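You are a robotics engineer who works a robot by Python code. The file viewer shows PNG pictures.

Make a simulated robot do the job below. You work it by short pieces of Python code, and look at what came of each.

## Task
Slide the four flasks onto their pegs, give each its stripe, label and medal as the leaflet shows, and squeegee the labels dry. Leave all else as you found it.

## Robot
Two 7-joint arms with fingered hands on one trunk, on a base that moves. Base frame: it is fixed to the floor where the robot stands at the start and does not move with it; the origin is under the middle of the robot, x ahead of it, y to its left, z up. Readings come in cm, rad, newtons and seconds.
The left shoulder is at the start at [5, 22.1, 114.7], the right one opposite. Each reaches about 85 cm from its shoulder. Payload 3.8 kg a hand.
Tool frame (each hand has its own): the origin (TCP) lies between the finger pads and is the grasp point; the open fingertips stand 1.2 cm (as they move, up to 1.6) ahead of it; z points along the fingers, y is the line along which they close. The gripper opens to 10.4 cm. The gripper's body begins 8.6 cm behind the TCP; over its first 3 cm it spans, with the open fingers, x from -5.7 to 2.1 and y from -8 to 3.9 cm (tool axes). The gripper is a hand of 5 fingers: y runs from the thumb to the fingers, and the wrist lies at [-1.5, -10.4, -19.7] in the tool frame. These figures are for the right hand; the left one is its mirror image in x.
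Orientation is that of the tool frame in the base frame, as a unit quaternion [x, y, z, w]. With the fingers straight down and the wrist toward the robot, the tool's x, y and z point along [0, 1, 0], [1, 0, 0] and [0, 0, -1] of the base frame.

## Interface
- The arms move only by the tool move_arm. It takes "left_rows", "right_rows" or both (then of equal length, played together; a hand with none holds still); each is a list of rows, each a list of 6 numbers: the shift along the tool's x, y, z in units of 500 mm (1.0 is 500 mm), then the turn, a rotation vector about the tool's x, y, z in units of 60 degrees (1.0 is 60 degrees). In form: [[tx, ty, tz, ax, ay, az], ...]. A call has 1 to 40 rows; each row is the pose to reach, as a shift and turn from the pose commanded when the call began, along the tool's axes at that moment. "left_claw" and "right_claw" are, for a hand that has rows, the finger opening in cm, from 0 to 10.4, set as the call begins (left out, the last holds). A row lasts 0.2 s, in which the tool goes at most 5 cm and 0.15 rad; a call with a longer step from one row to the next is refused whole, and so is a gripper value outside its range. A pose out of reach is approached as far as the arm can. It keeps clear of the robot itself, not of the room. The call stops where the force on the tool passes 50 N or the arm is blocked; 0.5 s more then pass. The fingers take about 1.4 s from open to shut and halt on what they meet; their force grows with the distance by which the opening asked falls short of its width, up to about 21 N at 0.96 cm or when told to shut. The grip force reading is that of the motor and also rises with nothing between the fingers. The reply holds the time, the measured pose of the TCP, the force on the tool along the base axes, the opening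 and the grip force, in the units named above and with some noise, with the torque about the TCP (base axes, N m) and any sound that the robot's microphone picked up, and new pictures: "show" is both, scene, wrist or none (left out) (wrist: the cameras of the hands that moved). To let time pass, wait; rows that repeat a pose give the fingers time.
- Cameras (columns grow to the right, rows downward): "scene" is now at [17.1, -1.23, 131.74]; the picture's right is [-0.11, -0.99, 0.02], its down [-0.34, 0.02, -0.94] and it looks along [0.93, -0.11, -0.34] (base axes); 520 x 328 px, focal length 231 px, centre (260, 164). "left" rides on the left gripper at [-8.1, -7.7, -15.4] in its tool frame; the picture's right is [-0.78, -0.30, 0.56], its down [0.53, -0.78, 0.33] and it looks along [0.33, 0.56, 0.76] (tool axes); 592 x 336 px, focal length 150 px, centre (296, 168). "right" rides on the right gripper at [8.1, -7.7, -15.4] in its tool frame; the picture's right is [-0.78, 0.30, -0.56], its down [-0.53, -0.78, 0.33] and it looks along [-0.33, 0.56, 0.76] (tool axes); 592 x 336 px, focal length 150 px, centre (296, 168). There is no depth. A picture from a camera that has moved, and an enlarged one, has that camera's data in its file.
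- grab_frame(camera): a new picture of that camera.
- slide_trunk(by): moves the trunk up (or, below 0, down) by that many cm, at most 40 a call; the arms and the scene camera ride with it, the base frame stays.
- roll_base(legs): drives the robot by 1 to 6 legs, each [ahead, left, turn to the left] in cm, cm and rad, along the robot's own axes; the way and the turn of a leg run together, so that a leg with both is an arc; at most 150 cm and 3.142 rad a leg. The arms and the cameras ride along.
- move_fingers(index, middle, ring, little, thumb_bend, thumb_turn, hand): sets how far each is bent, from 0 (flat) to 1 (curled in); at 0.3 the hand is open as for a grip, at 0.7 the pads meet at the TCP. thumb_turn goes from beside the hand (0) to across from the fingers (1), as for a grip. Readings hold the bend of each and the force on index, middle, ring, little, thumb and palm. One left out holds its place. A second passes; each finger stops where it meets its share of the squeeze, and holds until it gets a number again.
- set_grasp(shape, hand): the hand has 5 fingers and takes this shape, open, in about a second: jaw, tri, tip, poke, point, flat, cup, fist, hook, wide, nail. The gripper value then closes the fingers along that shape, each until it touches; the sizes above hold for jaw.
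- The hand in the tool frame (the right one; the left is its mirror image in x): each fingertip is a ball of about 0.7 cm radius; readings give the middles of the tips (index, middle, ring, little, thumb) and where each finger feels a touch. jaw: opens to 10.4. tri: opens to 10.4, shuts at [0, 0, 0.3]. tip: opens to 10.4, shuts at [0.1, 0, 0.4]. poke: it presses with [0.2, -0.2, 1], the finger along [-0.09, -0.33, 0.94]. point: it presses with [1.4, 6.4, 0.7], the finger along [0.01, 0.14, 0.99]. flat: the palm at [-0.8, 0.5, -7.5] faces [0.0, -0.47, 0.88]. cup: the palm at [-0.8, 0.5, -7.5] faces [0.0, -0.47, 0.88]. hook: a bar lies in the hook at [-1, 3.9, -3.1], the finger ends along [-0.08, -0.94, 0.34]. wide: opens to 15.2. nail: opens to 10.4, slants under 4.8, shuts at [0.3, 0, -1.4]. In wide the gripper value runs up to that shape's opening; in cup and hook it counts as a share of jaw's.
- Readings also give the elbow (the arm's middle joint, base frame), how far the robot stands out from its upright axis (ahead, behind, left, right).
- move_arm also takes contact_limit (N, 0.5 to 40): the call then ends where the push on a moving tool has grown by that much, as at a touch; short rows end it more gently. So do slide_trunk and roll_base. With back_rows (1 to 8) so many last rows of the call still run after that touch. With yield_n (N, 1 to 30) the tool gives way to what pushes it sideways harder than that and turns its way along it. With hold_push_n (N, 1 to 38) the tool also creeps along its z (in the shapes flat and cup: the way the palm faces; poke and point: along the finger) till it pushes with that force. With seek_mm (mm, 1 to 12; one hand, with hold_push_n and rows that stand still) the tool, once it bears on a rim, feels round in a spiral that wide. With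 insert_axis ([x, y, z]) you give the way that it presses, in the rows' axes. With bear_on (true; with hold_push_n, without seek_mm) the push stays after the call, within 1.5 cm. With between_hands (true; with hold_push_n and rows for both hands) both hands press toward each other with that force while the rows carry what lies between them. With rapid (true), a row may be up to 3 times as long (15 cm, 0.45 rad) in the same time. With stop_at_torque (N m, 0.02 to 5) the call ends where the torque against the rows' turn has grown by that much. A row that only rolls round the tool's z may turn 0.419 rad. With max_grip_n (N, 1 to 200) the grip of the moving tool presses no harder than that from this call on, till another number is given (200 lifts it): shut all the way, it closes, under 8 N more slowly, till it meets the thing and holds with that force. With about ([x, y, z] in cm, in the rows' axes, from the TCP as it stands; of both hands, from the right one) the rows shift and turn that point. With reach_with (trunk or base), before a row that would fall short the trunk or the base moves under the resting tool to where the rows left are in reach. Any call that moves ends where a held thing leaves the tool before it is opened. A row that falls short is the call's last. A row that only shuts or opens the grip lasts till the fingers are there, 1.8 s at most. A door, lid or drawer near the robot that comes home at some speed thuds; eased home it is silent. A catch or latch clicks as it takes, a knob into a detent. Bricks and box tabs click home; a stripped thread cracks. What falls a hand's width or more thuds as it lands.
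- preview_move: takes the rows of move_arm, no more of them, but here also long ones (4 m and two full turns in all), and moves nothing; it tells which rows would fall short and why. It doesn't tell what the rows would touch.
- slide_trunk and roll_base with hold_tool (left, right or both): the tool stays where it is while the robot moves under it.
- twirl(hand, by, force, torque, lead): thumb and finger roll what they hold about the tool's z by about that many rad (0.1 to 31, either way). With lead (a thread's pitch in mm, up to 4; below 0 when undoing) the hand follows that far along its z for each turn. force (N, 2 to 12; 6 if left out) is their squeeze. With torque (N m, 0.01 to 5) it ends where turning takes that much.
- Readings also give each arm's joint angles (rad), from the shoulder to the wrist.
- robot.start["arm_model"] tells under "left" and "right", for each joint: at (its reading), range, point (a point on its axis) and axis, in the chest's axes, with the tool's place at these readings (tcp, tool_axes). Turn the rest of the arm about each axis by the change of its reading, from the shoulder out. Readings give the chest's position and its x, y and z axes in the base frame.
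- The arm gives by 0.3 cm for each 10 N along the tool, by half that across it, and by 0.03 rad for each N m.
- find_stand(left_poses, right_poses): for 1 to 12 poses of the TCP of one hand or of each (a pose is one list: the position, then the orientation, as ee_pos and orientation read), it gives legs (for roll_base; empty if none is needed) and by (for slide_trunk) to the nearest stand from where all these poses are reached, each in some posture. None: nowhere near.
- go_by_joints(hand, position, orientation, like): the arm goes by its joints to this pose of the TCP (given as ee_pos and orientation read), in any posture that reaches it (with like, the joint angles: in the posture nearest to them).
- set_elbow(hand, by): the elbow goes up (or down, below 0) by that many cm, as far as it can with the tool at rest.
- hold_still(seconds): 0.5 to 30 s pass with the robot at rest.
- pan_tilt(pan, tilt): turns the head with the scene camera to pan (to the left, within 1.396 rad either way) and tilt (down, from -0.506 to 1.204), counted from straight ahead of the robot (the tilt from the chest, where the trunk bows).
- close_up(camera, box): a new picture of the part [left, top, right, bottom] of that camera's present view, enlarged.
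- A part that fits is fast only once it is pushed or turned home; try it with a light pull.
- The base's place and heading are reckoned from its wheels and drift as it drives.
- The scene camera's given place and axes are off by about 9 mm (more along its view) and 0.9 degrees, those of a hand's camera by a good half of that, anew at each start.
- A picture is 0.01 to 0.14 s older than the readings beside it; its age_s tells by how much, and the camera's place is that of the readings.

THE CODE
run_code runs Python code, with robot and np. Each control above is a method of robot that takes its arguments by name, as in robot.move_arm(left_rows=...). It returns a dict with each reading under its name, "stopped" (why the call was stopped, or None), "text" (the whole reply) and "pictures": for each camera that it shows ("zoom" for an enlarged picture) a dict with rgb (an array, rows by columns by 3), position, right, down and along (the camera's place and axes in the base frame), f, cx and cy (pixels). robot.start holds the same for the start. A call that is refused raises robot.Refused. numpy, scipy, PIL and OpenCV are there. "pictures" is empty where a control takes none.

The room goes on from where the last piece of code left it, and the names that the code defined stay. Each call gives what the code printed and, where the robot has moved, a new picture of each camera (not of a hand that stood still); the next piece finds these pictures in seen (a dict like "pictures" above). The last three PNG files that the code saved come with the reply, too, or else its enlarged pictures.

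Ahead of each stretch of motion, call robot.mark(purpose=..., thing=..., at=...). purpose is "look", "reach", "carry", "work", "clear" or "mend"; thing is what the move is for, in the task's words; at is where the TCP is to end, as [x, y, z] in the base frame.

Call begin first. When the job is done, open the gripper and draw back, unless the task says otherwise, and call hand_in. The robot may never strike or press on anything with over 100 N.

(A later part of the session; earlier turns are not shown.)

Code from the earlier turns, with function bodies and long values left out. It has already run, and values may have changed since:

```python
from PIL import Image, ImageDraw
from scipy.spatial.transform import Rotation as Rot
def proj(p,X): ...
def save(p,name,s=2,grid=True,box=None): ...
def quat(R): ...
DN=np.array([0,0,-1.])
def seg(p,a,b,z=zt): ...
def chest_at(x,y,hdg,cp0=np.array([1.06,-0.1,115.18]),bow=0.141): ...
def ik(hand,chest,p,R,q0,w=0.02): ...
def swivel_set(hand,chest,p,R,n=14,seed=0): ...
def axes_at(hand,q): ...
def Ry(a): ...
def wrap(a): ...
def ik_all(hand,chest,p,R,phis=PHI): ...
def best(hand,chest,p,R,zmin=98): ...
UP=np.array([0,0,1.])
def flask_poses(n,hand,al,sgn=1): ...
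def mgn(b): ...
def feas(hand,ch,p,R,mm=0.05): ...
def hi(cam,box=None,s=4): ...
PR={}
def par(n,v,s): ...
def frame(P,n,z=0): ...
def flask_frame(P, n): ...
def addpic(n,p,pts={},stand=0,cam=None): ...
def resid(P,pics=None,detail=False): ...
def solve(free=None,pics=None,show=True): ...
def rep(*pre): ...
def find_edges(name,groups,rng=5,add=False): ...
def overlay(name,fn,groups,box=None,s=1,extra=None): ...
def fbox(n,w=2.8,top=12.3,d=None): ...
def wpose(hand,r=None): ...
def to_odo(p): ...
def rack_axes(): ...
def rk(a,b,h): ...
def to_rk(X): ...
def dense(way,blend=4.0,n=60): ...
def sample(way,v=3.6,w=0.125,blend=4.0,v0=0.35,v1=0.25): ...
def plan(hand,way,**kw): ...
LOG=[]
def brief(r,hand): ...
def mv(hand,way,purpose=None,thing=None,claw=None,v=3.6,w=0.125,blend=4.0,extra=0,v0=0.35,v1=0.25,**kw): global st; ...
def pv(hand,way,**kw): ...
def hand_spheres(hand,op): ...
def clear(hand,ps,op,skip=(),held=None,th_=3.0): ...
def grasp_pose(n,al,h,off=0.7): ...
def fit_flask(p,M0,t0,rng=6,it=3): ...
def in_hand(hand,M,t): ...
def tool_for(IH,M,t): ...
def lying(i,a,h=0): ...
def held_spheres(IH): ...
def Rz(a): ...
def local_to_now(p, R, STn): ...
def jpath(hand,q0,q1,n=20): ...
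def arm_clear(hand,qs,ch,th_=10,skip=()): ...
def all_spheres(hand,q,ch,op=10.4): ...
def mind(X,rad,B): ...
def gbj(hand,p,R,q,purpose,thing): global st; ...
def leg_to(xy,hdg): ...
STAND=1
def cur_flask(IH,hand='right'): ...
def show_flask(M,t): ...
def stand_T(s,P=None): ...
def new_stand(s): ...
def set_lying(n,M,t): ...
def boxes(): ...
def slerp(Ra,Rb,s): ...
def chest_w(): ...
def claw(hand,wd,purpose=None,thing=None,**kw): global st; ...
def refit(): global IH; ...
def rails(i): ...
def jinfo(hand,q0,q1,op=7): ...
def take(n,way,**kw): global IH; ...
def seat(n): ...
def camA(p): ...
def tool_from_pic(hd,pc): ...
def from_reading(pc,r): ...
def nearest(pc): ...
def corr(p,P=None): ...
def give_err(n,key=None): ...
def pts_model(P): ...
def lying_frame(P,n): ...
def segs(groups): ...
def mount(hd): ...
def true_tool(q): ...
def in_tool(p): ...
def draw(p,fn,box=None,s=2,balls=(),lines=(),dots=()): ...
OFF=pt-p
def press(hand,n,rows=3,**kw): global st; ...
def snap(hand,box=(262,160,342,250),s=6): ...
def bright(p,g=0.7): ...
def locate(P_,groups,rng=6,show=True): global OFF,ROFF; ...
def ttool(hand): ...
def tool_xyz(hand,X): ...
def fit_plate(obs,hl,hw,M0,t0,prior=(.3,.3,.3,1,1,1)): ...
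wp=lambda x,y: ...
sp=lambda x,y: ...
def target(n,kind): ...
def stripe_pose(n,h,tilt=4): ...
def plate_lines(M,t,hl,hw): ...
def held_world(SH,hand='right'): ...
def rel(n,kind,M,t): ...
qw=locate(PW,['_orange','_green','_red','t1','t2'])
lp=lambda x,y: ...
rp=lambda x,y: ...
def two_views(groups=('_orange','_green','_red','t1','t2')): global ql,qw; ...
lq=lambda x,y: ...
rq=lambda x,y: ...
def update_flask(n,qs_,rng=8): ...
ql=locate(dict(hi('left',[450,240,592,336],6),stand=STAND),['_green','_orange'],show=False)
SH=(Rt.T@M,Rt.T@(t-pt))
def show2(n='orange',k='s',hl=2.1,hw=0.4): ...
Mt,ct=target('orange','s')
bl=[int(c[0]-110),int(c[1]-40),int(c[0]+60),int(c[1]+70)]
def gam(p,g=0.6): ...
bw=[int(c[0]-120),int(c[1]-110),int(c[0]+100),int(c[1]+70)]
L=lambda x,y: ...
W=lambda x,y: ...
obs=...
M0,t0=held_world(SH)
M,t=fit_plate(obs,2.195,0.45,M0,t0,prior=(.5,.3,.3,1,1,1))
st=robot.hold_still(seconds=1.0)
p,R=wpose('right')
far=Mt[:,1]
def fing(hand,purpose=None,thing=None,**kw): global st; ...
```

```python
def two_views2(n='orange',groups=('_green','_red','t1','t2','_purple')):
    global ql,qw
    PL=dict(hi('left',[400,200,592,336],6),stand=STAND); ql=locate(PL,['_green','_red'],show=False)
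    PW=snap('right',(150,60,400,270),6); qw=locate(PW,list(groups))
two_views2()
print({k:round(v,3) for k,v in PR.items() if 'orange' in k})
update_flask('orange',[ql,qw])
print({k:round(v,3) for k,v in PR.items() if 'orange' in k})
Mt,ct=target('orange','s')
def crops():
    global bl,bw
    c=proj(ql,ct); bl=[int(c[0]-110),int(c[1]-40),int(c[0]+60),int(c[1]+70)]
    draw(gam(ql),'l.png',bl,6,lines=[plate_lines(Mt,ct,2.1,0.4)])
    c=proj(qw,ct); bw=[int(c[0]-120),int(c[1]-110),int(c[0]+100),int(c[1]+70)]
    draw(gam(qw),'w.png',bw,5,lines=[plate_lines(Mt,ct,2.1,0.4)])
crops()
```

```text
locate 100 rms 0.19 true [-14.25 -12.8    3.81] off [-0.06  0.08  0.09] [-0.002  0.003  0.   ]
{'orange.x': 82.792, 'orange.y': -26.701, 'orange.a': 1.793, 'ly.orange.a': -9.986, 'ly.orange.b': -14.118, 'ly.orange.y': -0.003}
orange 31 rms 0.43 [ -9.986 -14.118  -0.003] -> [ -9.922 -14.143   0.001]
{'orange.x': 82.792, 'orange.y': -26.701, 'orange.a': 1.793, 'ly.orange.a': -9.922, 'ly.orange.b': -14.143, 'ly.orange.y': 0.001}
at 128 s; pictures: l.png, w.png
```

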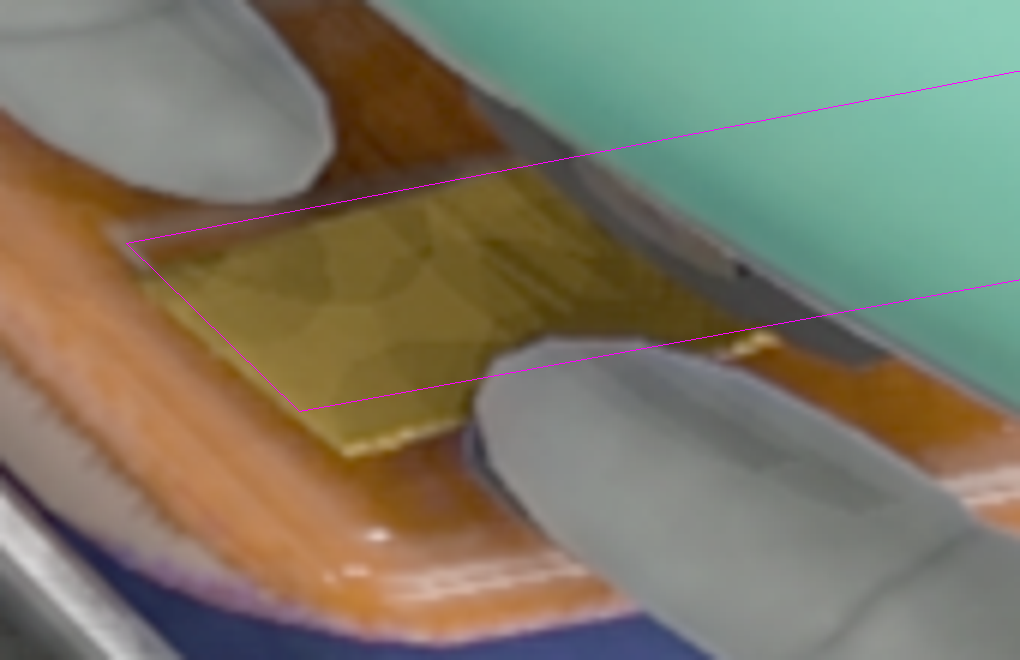

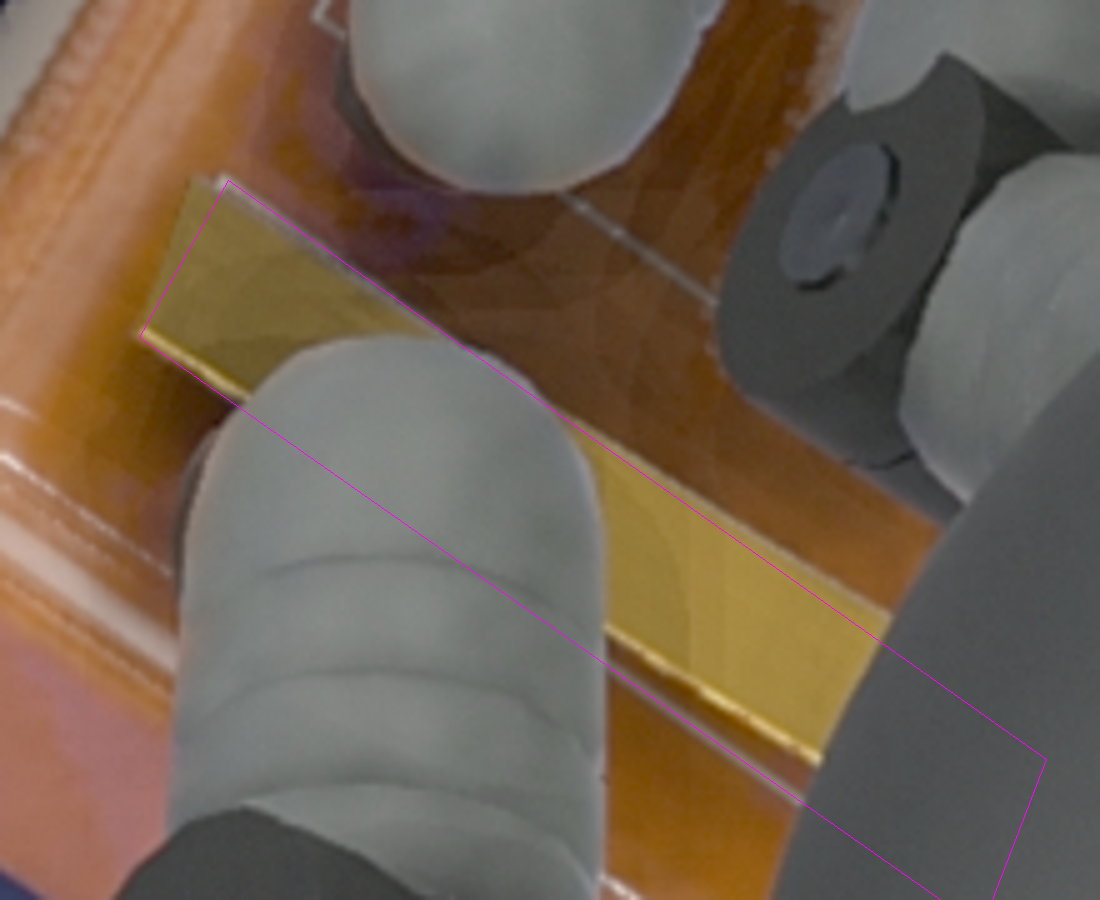

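```python
obs=[(ql,'BL',L(140,290)),(ql,'FL',L(342,447)),(ql,'B',L(505,165)),(ql,'F',L(765,338)),
     (qw,'BL',W(192,176)),(qw,'FL',W(137,326)),(qw,'B',W(600,437)),(qw,'B',W(888,612)),(qw,'F',W(612,626)),(qw,'F',W(818,756))]
M,t=fit_plate(obs,2.195,0.45,M,t,prior=(.5,.3,.3,1,1,1)); rel('orange','s',M,t)
for c in plate_lines(M,t,2.195,0.45)[:4]: print(((c-ct)@Mt).round(2))
def fingers_rel(hand='right'):
    p,R=ttool(hand)
    for nm,x in zip(('index','middle','ring','little','thumb'),st[hand+'_fingertips']): print(nm,((p+R@np.array(x)-ct)@Mt).round(2))
    for x in st.get(hand+'_touch') or []:
        if x: print('touch',((p+R@np.array(x)-ct)@Mt).round(2))
fingers_rel(); p,R=ttool('right')
print('stripe in tool',(R.T@M).round(2),(R.T@(t-p)).round(2))
draw(gam(qw),'w.png',[400,500,1300,1260],1.3)
```

```text
plate rms 1.065 sd [0.7 0.4 0.4] [0.01 0.01 0.01]
vs target (left,far,down): [ 0.04  0.01 -0.18] rot deg [20.5  0.9 -4.4]
[ 2.26  0.27 -0.09]
[ 2.19 -0.57 -0.41]
[-2.18 -0.25 -0.27]
[-2.11  0.59  0.04]
index [ 1.52  1.27 -0.94]
middle [-0.55 -0.32 -3.93]
ring [-2.16 -0.09 -4.51]
little [-3.35  0.06 -4.91]
thumb [ 1.13 -1.01 -0.94]
touch [ 1.5  -0.51 -0.3 ]
stripe in tool [[ 0.98 -0.14 -0.1 ]
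 [ 0.09  0.92 -0.37]
 [ 0.15  0.36  0.92]] [-1.11 -0.42 -0.95]
at 128 s; pictures: w.png
```

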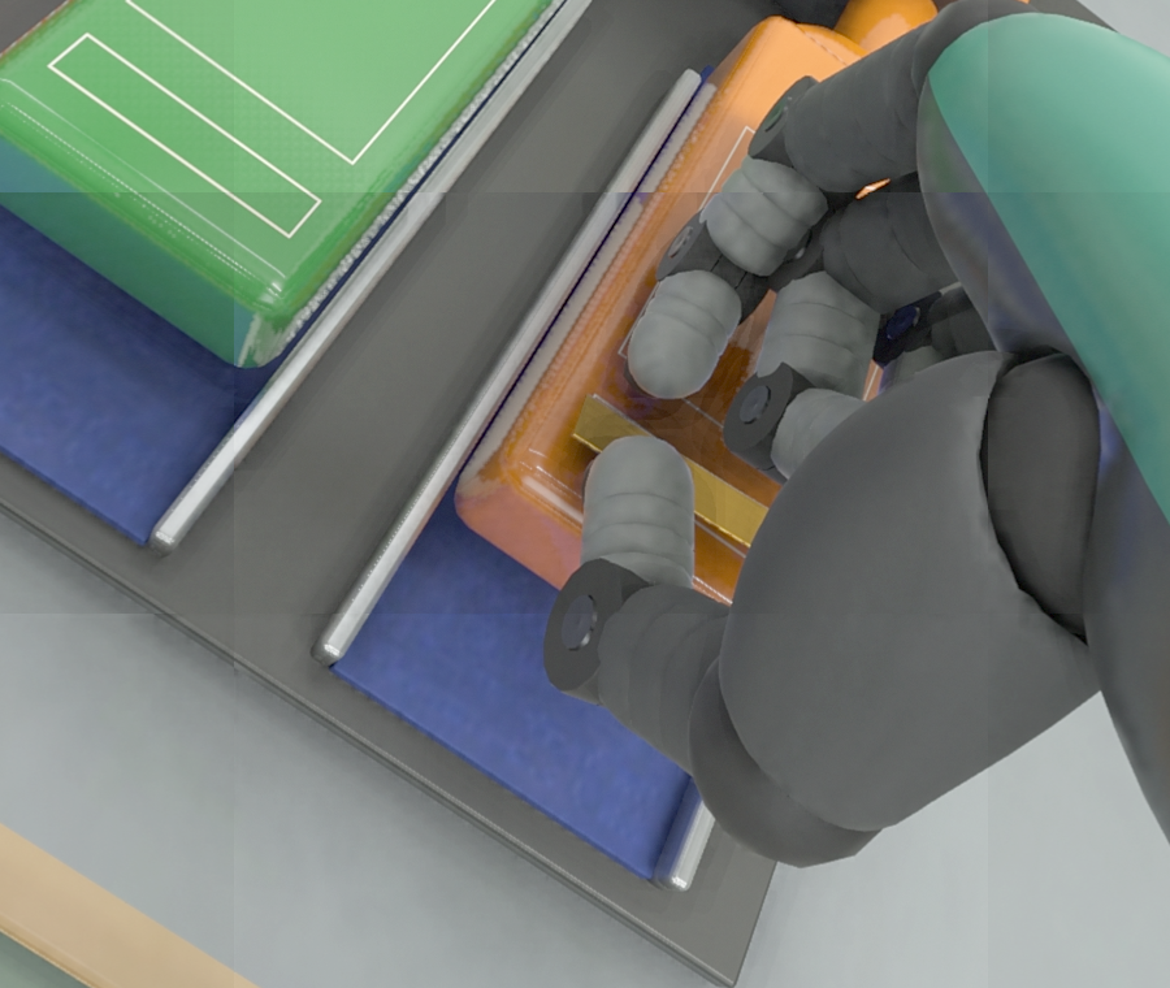

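```python
fing('right','mend','stripe',middle=0.79); fingers_rel()
```

```text
t=128.9 stop=None right rk=[-14.19 -12.88   3.71] F=[-0.7, 0.9, -0.2] T=[0.04, 0.0, 0.01] w=0.83 gf=0.5 ff=[0.0, 0.0, 0.1, 0.0, 0.4, 0.1] el=[ 19. -57. 112.] q=[-0.068, 0.974, -0.408, 2.253, 0.508, -0.965, 0.747]
   | left_mean force: [-0.07, 0.12, -0.28]
   | right_mean force: [0.27, -0.17, -0.14]
   | right_touch: [-, -, -, -, [0.4, -0.68, -0.81]]
[0.74, 0.91, 0.96, 0.97, 0.5, 1.0] [[0.25, 1.09, -1.44], [-0.95, -0.63, -4.1], [-2.47, -0.75, -5.6], [-3.58, -0.79, -6.2], [0.25, -1.22, -1.5]]
index [ 1.51  1.27 -0.94]
middle [-0.41 -0.23 -3.3 ]
ring [-2.17 -0.09 -4.51]
little [-3.36  0.05 -4.91]
thumb [ 1.12 -1.01 -0.94]
touch [ 1.47 -0.51 -0.3 ]
at 129 s; pictures: scene
```

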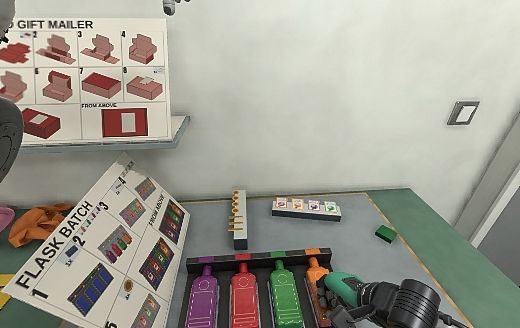

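```python
fing('right',middle=0.72); fingers_rel(); print(st['text'][-900:])
```

```text
t=129.9 stop=None right rk=[-14.19 -12.87   3.71] F=[-0.4, -0.5, -0.3] T=[0.03, -0.03, 0.06] w=0.83 gf=0.1 ff=[0.1, 0.1, 0.0, 0.0, 0.4, 0.0] el=[ 19. -57. 112.] q=[-0.068, 0.974, -0.408, 2.253, 0.508, -0.965, 0.747]
   | left_mean force: [0.12, -0.29, 0.21]
   | right_mean force: [-0.06, 0.17, 0.21]
   | right_touch: [-, -, -, -, [0.44, -0.67, -0.81]]
[0.74, 0.88, 0.96, 0.97, 0.5, 1.0] [[0.25, 1.09, -1.44], [-1.01, -0.52, -3.84], [-2.47, -0.75, -5.6], [-3.58, -0.79, -6.2], [0.25, -1.22, -1.5]]
index [ 1.52  1.27 -0.94]
middle [-0.4  -0.11 -3.04]
ring [-2.16 -0.09 -4.51]
little [-3.35  0.06 -4.91]
thumb [ 1.13 -1.01 -0.94]
touch [ 1.52 -0.5  -0.31]
ht_orientation: [0.504, 0.859, 0.058, -0.068]
right_wrist_force: [-0.4, -0.5, -0.3]
right_mean force: [-0.06, 0.17, 0.21]
right_wrist_torque: [0.03, -0.03, 0.06]
right_grip_width: 0.83
right_gripper_force: 0.1
right_shape: fingers
right_bend: [0.74, 0.88, 0.96, 0.97, 0.5, 1.0]
right_finger forces: [0.1, 0.1, 0.0, 0.0, 0.4, 0.0]
right_fingertips: [[0.25, 1.09, -1.44], [-1.01, -0.52, -3.84], [-2.47, -0.75, -5.6], [-3.58, -0.79, -6.2], [0.25, -1.22, -1.5]]
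right_touch: [-, -, -, -, [0.44, -0.67, -0.81]]
right_joint angles: [-0.068, 0.974, -0.408, 2.253, 0.508, -0.965, 0.747]
right_elbow: [36.87, -46.86, 111.91]
trunk travel left (down, up): [-36.4, 9.3]
robot x, y, heading: [18.7, -4.72, 0.342]
stands out: [63.2, 35.4, 33.1, 53.6]
chest position: [16.54, -5.72, 129.3]
chest axes: [[0.9421, 0.3345, -0.0243], [-0.3346, 0.9424, 0.0001], [0.0229, 0.0081, 0.9997]]
head pan, tilt: [-0.101, 0.501]
at 130 s; pictures: scene
```

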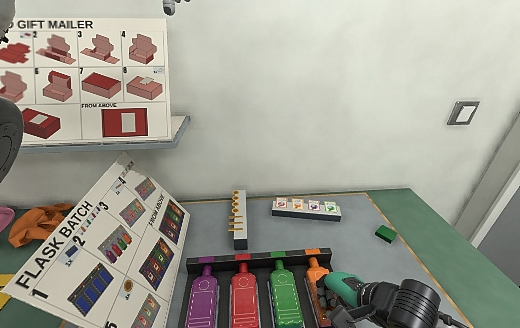

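```python
def turn_about(hand,pt,rv,shift=np.zeros(3)):
    """new commanded pose: true tool turned about true point pt by world rotvec rv, then shifted"""
    p,R=wpose(hand); pt_=pt-OFF; Q=Rot.from_rotvec(rv).as_matrix()
    return pt_+Q@(p-pt_)+shift,Q@R
tp=ct+Mt@np.array([1.5,-0.51,-0.3])
mv('right',[turn_about('right',tp,Mt[:,2]*np.radians(7),Mt[:,1]*0.08+UP*0.05)],'mend','stripe',v=0.3,w=0.04,extra=1)
fing('right',index=0.705)
two_views2(); crops(); fingers_rel()
```

```text
t=131.6 stop=None right rk=[-14.21 -13.07   3.86] F=[-0.6, -1.3, -0.4] T=[0.02, 0.01, 0.02] w=0.86 gf=0.1 ff=[0.1, 0.0, 0.1, 0.0, 0.4, 0.0] el=[ 18. -55. 110.] q=[-0.098, 0.918, -0.394, 2.276, 0.391, -1.045, 0.866]
   | right_touch: [-, -, -, -, [0.41, -0.78, -0.81]]
   | right joints allow a turn about the tool's z of: [1.222, -3.84]
   rows 6 err [-0.07 -0.11  0.1 ] [0.    0.004 0.002]
t=132.9 stop=None right rk=[-14.2  -13.07   3.86] F=[-1.2, 0.5, -0.1] T=[-0.02, -0.05, -0.01] w=0.39 gf=0.4 ff=[0.0, 0.0, 0.0, 0.0, 0.4, 0.1] el=[ 18. -55. 110.] q=[-0.096, 0.918, -0.394, 2.276, 0.391, -1.045, 0.866]
   | left_mean force: [0.13, -0.03, -0.22]
   | right_mean force: [-0.74, 0.43, 0.01]
   | right_touch: [-, -, -, -, [0.33, -0.73, -0.86]]
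[0.76, 0.85, 0.96, 0.97, 0.5, 1.0] [[0.38, 0.6, -1.3], [-0.9, -0.65, -3.13], [-2.47, -0.75, -5.6], [-3.58, -0.79, -6.2], [0.15, -1.37, -1.48]]
locate 90 rms 0.19 true [-14.21 -12.94   3.86] off [-0.01  0.13  0.  ] [ 0.001  0.001 -0.   ]
index [ 1.37  0.84 -0.87]
middle [-0.27 -0.39 -2.41]
ring [-2.26 -0.46 -4.56]
little [-3.46 -0.46 -4.95]
thumb [ 1.03 -1.12 -0.96]
touch [ 1.34 -0.48 -0.4 ]
at 133 s; pictures: scene, right, l.png, w.png
```

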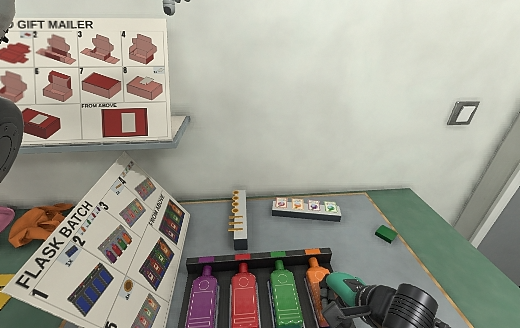

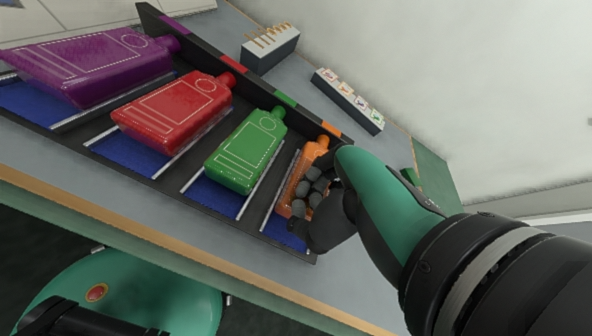

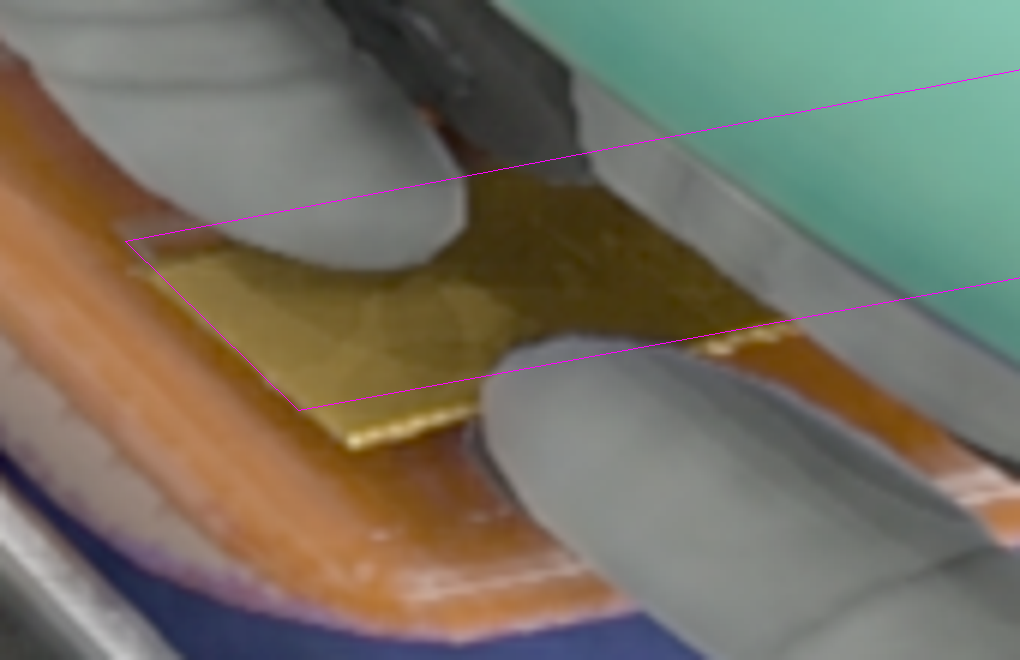

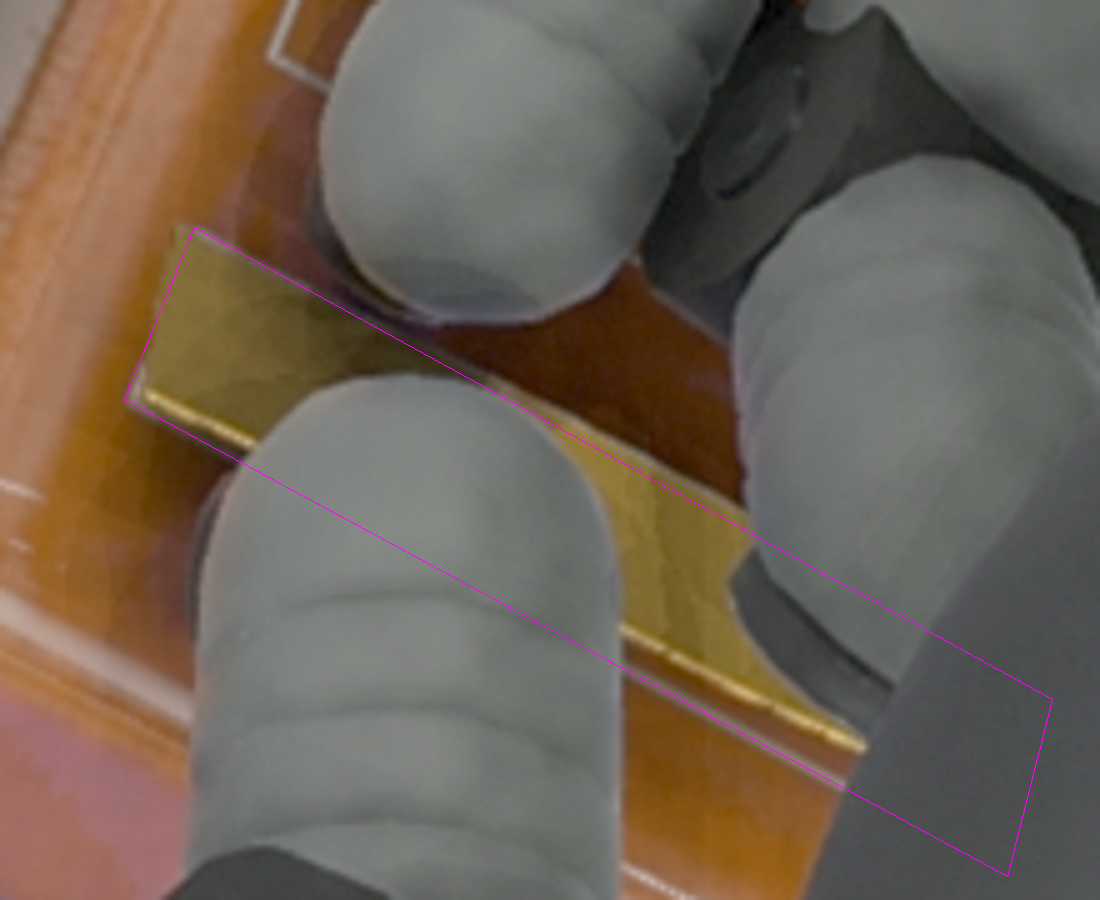

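```python
obs=[(ql,'BL',L(132,268)),(ql,'FL',L(350,438)),(ql,'F',L(790,326)),
     (qw,'BL',W(180,226)),(qw,'FL',W(145,392)),(qw,'B',W(550,410)),(qw,'B',W(745,510)),(qw,'F',W(625,629)),(qw,'F',W(862,743))]
M,t=fit_plate(obs,2.195,0.45,M,t,prior=(.5,.02,.3,1,1,1)); rel('orange','s',M,t)
for c in plate_lines(M,t,2.195,0.45)[:4]: print(((c-ct)@Mt).round(2))
draw(gam(qw),'w.png',[500,600,1200,1160],1.6)
```

```text
plate rms 0.395 sd [0.7 0.5 0.4] [0.01 0.01 0.02]
vs target (left,far,down): [-0.03  0.03 -0.18] rot deg [20.1  1.3 -3.6]
[ 2.19  0.32 -0.1 ]
[ 2.13 -0.52 -0.41]
[-2.25 -0.27 -0.26]
[-2.19  0.58  0.05]
at 133 s; pictures: w.png
```

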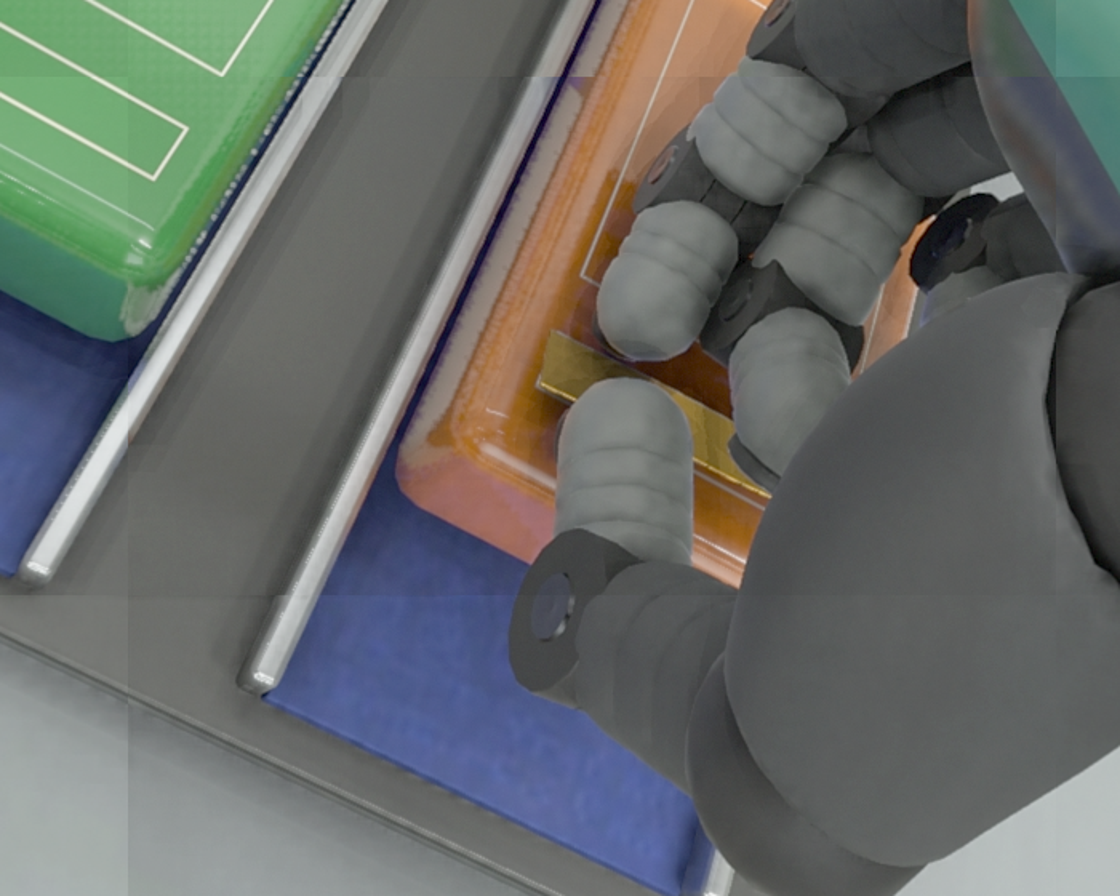

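```python
p,R=wpose('right')
mv('right',[(p+Mt[:,1]*0.13+DN*0.05,R)],'mend','stripe',v=0.3,extra=1); fingers_rel()
fing('right',middle=0.70)
two_views2(); crops(); fingers_rel()
```

```text
t=134.0 stop=None right rk=[-14.   -13.09   3.77] F=[1.0, 0.3, 0.6] T=[0.0, -0.07, -0.01] w=0.0 gf=1.2 ff=[1.9, 0.1, 0.0, 0.0, 1.0, 0.0] el=[ 18. -55. 110.] q=[-0.089, 0.913, -0.398, 2.269, 0.391, -1.045, 0.862]
   | right_touch: [[0.0, -0.43, -0.7], -, -, -, [0.55, -0.79, -0.83]]
   | right joints allow a turn about the tool's z of: [1.222, -3.84]
   rows 3 err [ 0.07 -0.02 -0.04] [-0. -0.  0.]
index [ 1.35  0.63 -0.79]
middle [-0.23 -0.24 -1.98]
ring [-2.27 -0.26 -4.47]
little [-3.47 -0.26 -4.86]
thumb [ 1.01 -0.93 -0.87]
touch [ 1.04  0.03 -0.1 ]
touch [ 1.54 -0.36 -0.31]
t=134.9 stop=None right rk=[-14.01 -13.08   3.81] F=[-0.4, 0.2, 1.6] T=[0.01, -0.01, 0.02] w=0.0 gf=3.0 ff=[4.3, 0.0, 0.1, 0.0, 1.7, 0.0] el=[ 18. -55. 110.] q=[-0.089, 0.913, -0.398, 2.271, 0.393, -1.047, 0.862]
   | left_mean force: [0.14, -0.02, 0.0]
   | right_mean force: [0.71, -0.02, 1.55]
   | right_touch: [[-0.05, -0.33, -0.82], -, -, -, [0.43, -0.78, -0.82]]
[0.77, 0.82, 0.96, 0.97, 0.5, 1.0] [[0.36, -0.01, -1.33], [-0.94, -0.63, -2.48], [-2.47, -0.75, -5.6], [-3.58, -0.79, -6.2], [0.17, -1.27, -1.41]]
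locate 91 rms 0.2 true [-14.03 -12.9    3.84] off [-0.02  0.18  0.03] [ 0.001  0.001 -0.   ]
index [ 1.36  0.41 -0.86]
middle [-0.15 -0.17 -1.74]
ring [-2.21 -0.28 -4.54]
little [-3.41 -0.28 -4.93]
thumb [ 1.11 -0.84 -0.87]
touch [ 1.04  0.12 -0.28]
touch [ 1.49 -0.35 -0.35]
at 135 s; pictures: scene, right, l.png, w.png
```

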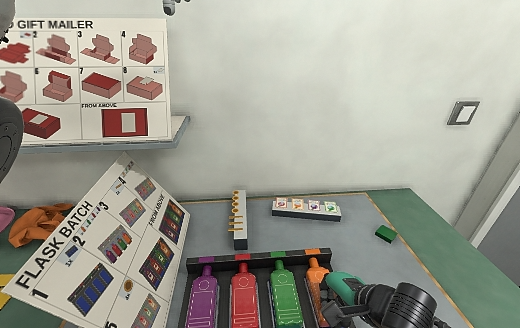

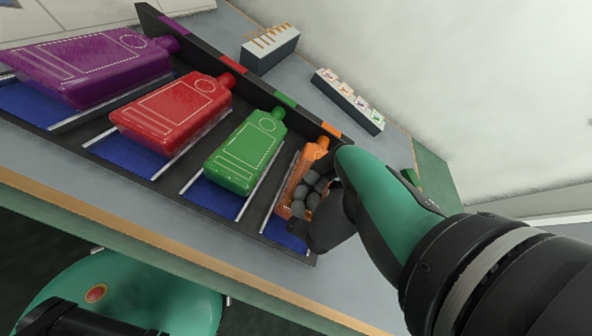

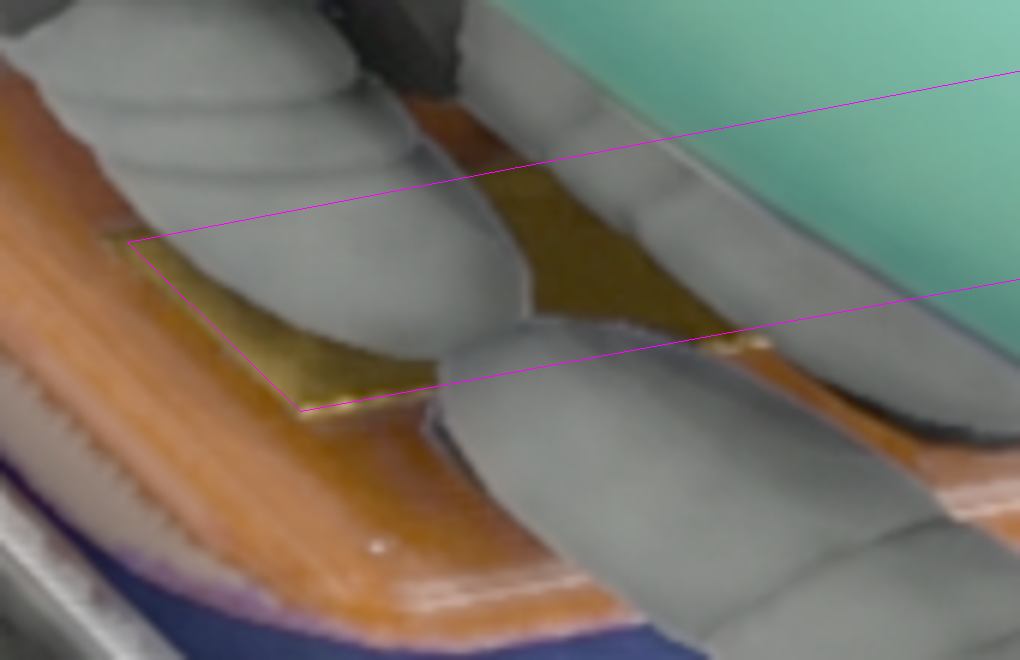

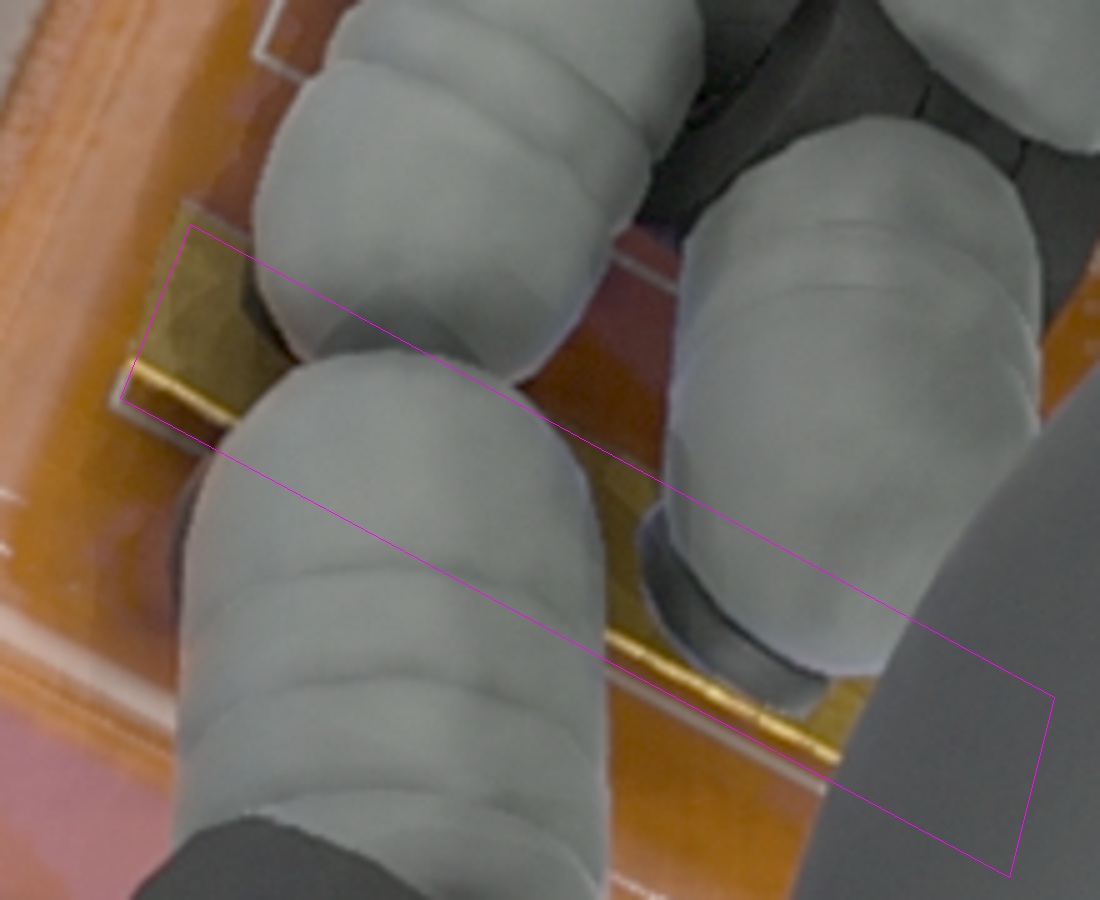

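```python
fing('right','clear','stripe',thumb_bend=0.4)
two_views2(); crops(); fingers_rel()
```

```text
t=136.2 stop=None right rk=[-14.   -12.93   4.12] F=[0.9, 0.6, 5.7] T=[-0.03, 0.06, 0.03] w=0.0 gf=3.0 ff=[0.0, 0.1, 0.0, 0.0, 6.4, 0.0] el=[ 18. -55. 110.] q=[-0.086, 0.913, -0.396, 2.272, 0.396, -1.049, 0.862]
   | left_mean force: [0.05, 0.31, 0.15]
   | right_mean force: [0.45, 0.66, 4.21]
   | right_touch: [-, -, -, -, [-0.2, -0.9, -0.55]]
[0.77, 0.81, 0.96, 0.97, 0.5, 1.0] [[0.51, -0.19, -1.07], [-0.81, -0.5, -2.05], [-2.47, -0.75, -5.6], [-3.58, -0.79, -6.2], [0.04, -1.43, -1.16]]
locate 92 rms 0.2 true [-13.99 -12.85   4.02] off [ 0.    0.08 -0.11] [0.001 0.001 0.   ]
index [ 1.59  0.26 -0.8 ]
middle [ 0.11 -0.01 -1.52]
ring [-2.17 -0.25 -4.71]
little [-3.37 -0.25 -5.1 ]
thumb [ 1.06 -0.96 -0.77]
touch [ 0.96 -0.41 -0.14]
at 136 s; pictures: scene, l.png, w.png
```

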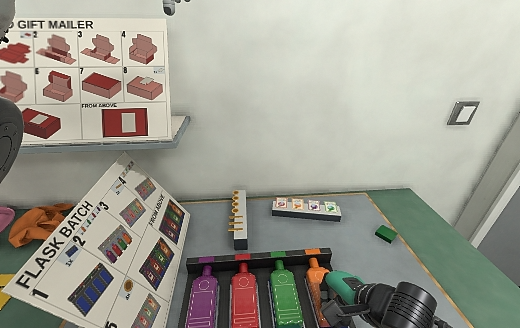

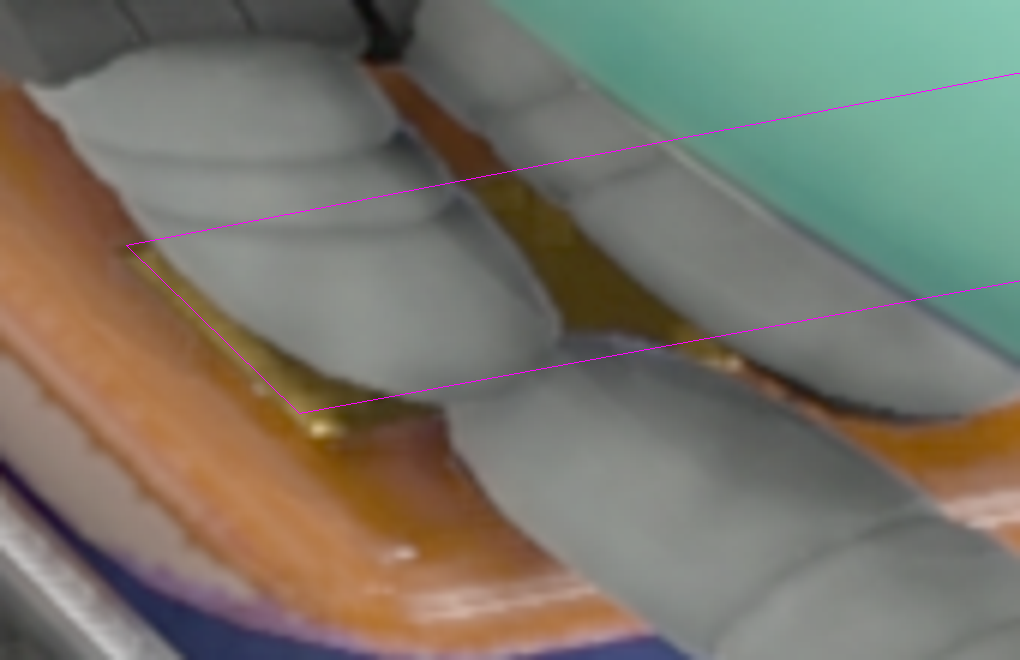

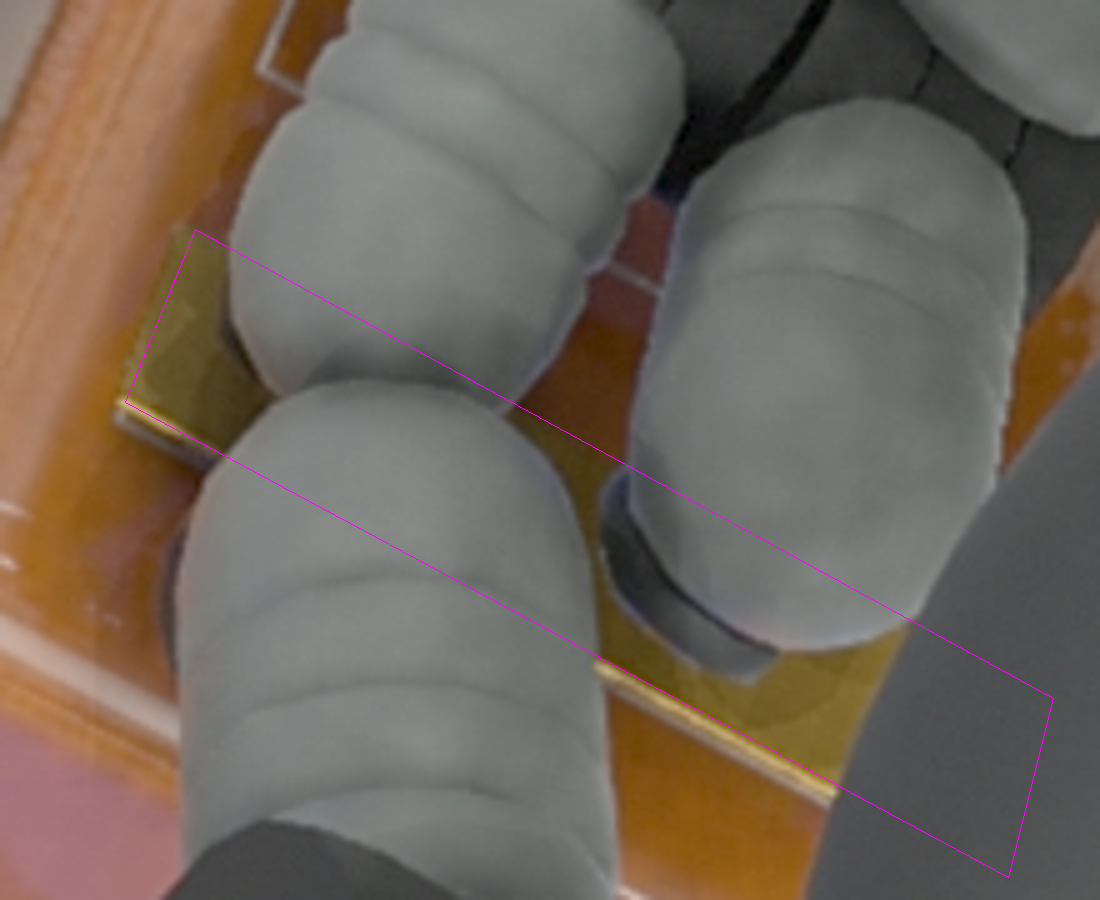

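```python
update_flask('orange',[ql,qw]); Mt,ct=target('orange','s')
obs=[(ql,'BL',L(115,252)),(ql,'FL',L(322,432)),(ql,'F',L(735,362)),
     (qw,'BL',W(180,228)),(qw,'FL',W(120,398)),(qw,'F',W(600,662)),(qw,'F',W(832,792))]
M,t=fit_plate(obs,2.195,0.45,M,t,prior=(.5,.02,.3,1,1,1)); rel('orange','s',M,t)
for c in plate_lines(M,t,2.195,0.45)[:4]: print(((c-ct)@Mt).round(2))
print({k:round(v,2) for k,v in PR.items() if k.startswith('f.')})
z=hi('scene',[300,290,360,328],6); print(z['rgb'].shape); save(z,'s.png') if False else Image.fromarray(z['rgb']).resize((1080,684)).save('s.png')
```

```text
orange 37 rms 0.25 [ -9.922 -14.143   0.001] -> [-10.001 -14.155  -0.001]
plate rms 0.375 sd [1.3 0.6 0.4] [0.01 0.01 0.02]
vs target (left,far,down): [-0.03  0.02 -0.06] rot deg [15.   0.7  0.2]
[2.16 0.46 0.03]
[ 2.16 -0.41 -0.2 ]
[-2.22 -0.43 -0.15]
[-2.23  0.44  0.08]
{'f.d': 1.61, 'f.lw': 2.1, 'f.l0': 2.7, 'f.l1': 8.36, 'f.sw': 2.1, 'f.s0': 1.04, 'f.s1': 1.83, 'f.mc': 9.98, 'f.mr': 1.14, 'f.H': 15.7, 'f.w': 3.0}
(228, 360, 3)
at 136 s; pictures: s.png
```

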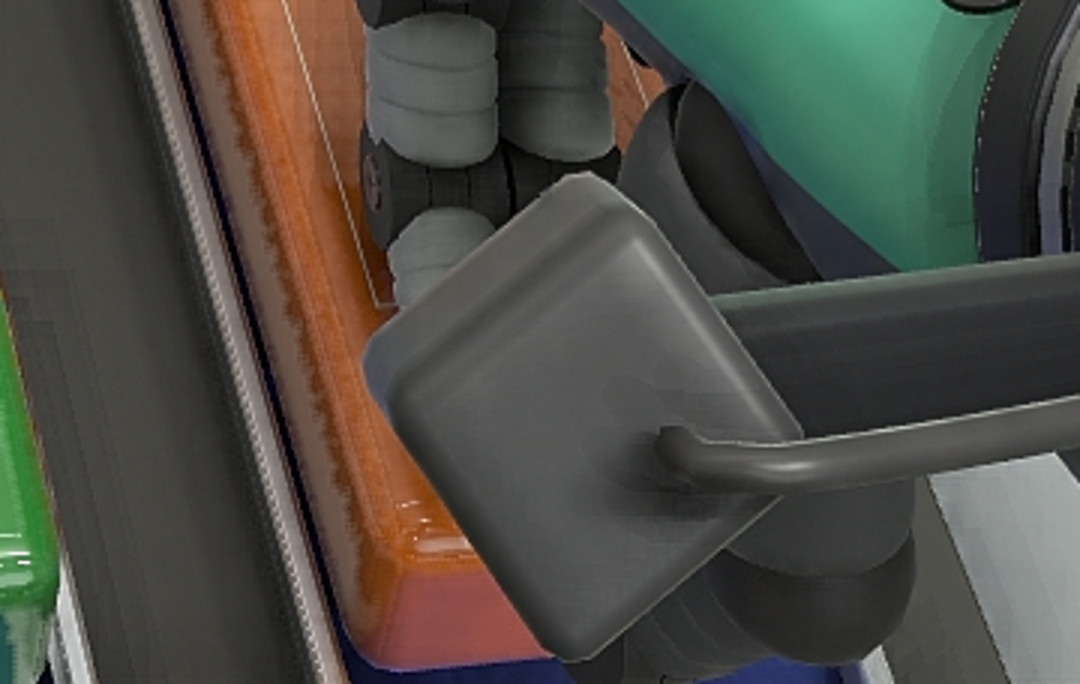

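```python
fing('right','work','stripe',index=0.70,middle=0.71); fingers_rel()
two_views2(); crops(); fingers_rel()
```

```text
t=137.5 stop=None right rk=[-13.79 -12.94   4.17] F=[1.8, 0.5, 9.5] T=[-0.08, 0.09, 0.0] w=0.0 gf=5.3 ff=[0.1, 0.1, 0.0, 0.0, 11.3, 0.0] el=[ 18. -55. 110.] q=[-0.084, 0.915, -0.396, 2.276, 0.398, -1.052, 0.862]
   | left_mean force: [0.2, 0.07, 0.14]
   | right_mean force: [1.08, 0.95, 7.18]
   | right_touch: [-, -, -, -, [-0.32, -1.06, -0.28]]
[0.77, 0.8, 0.96, 0.97, 0.5, 1.0] [[0.36, -0.43, -0.91], [-0.9, -0.48, -1.84], [-2.47, -0.75, -5.6], [-3.58, -0.79, -6.2], [0.04, -1.54, -0.99]]
index [ 1.46  0.31 -0.66]
middle [ 0.05  0.31 -1.35]
ring [-2.19  0.04 -4.75]
little [-3.39  0.04 -5.14]
thumb [ 1.07 -0.78 -0.65]
touch [ 0.87 -0.27  0.1 ]
locate 92 rms 0.2 true [-13.96 -12.84   4.2 ] off [-0.17  0.11  0.03] [-0.001  0.001 -0.001]
index [ 1.48  0.14 -0.8 ]
middle [ 0.08  0.14 -1.49]
ring [-2.16 -0.13 -4.89]
little [-3.36 -0.13 -5.29]
thumb [ 1.1  -0.95 -0.79]
touch [ 0.9  -0.44 -0.04]
at 138 s; pictures: scene, l.png, w.png
```

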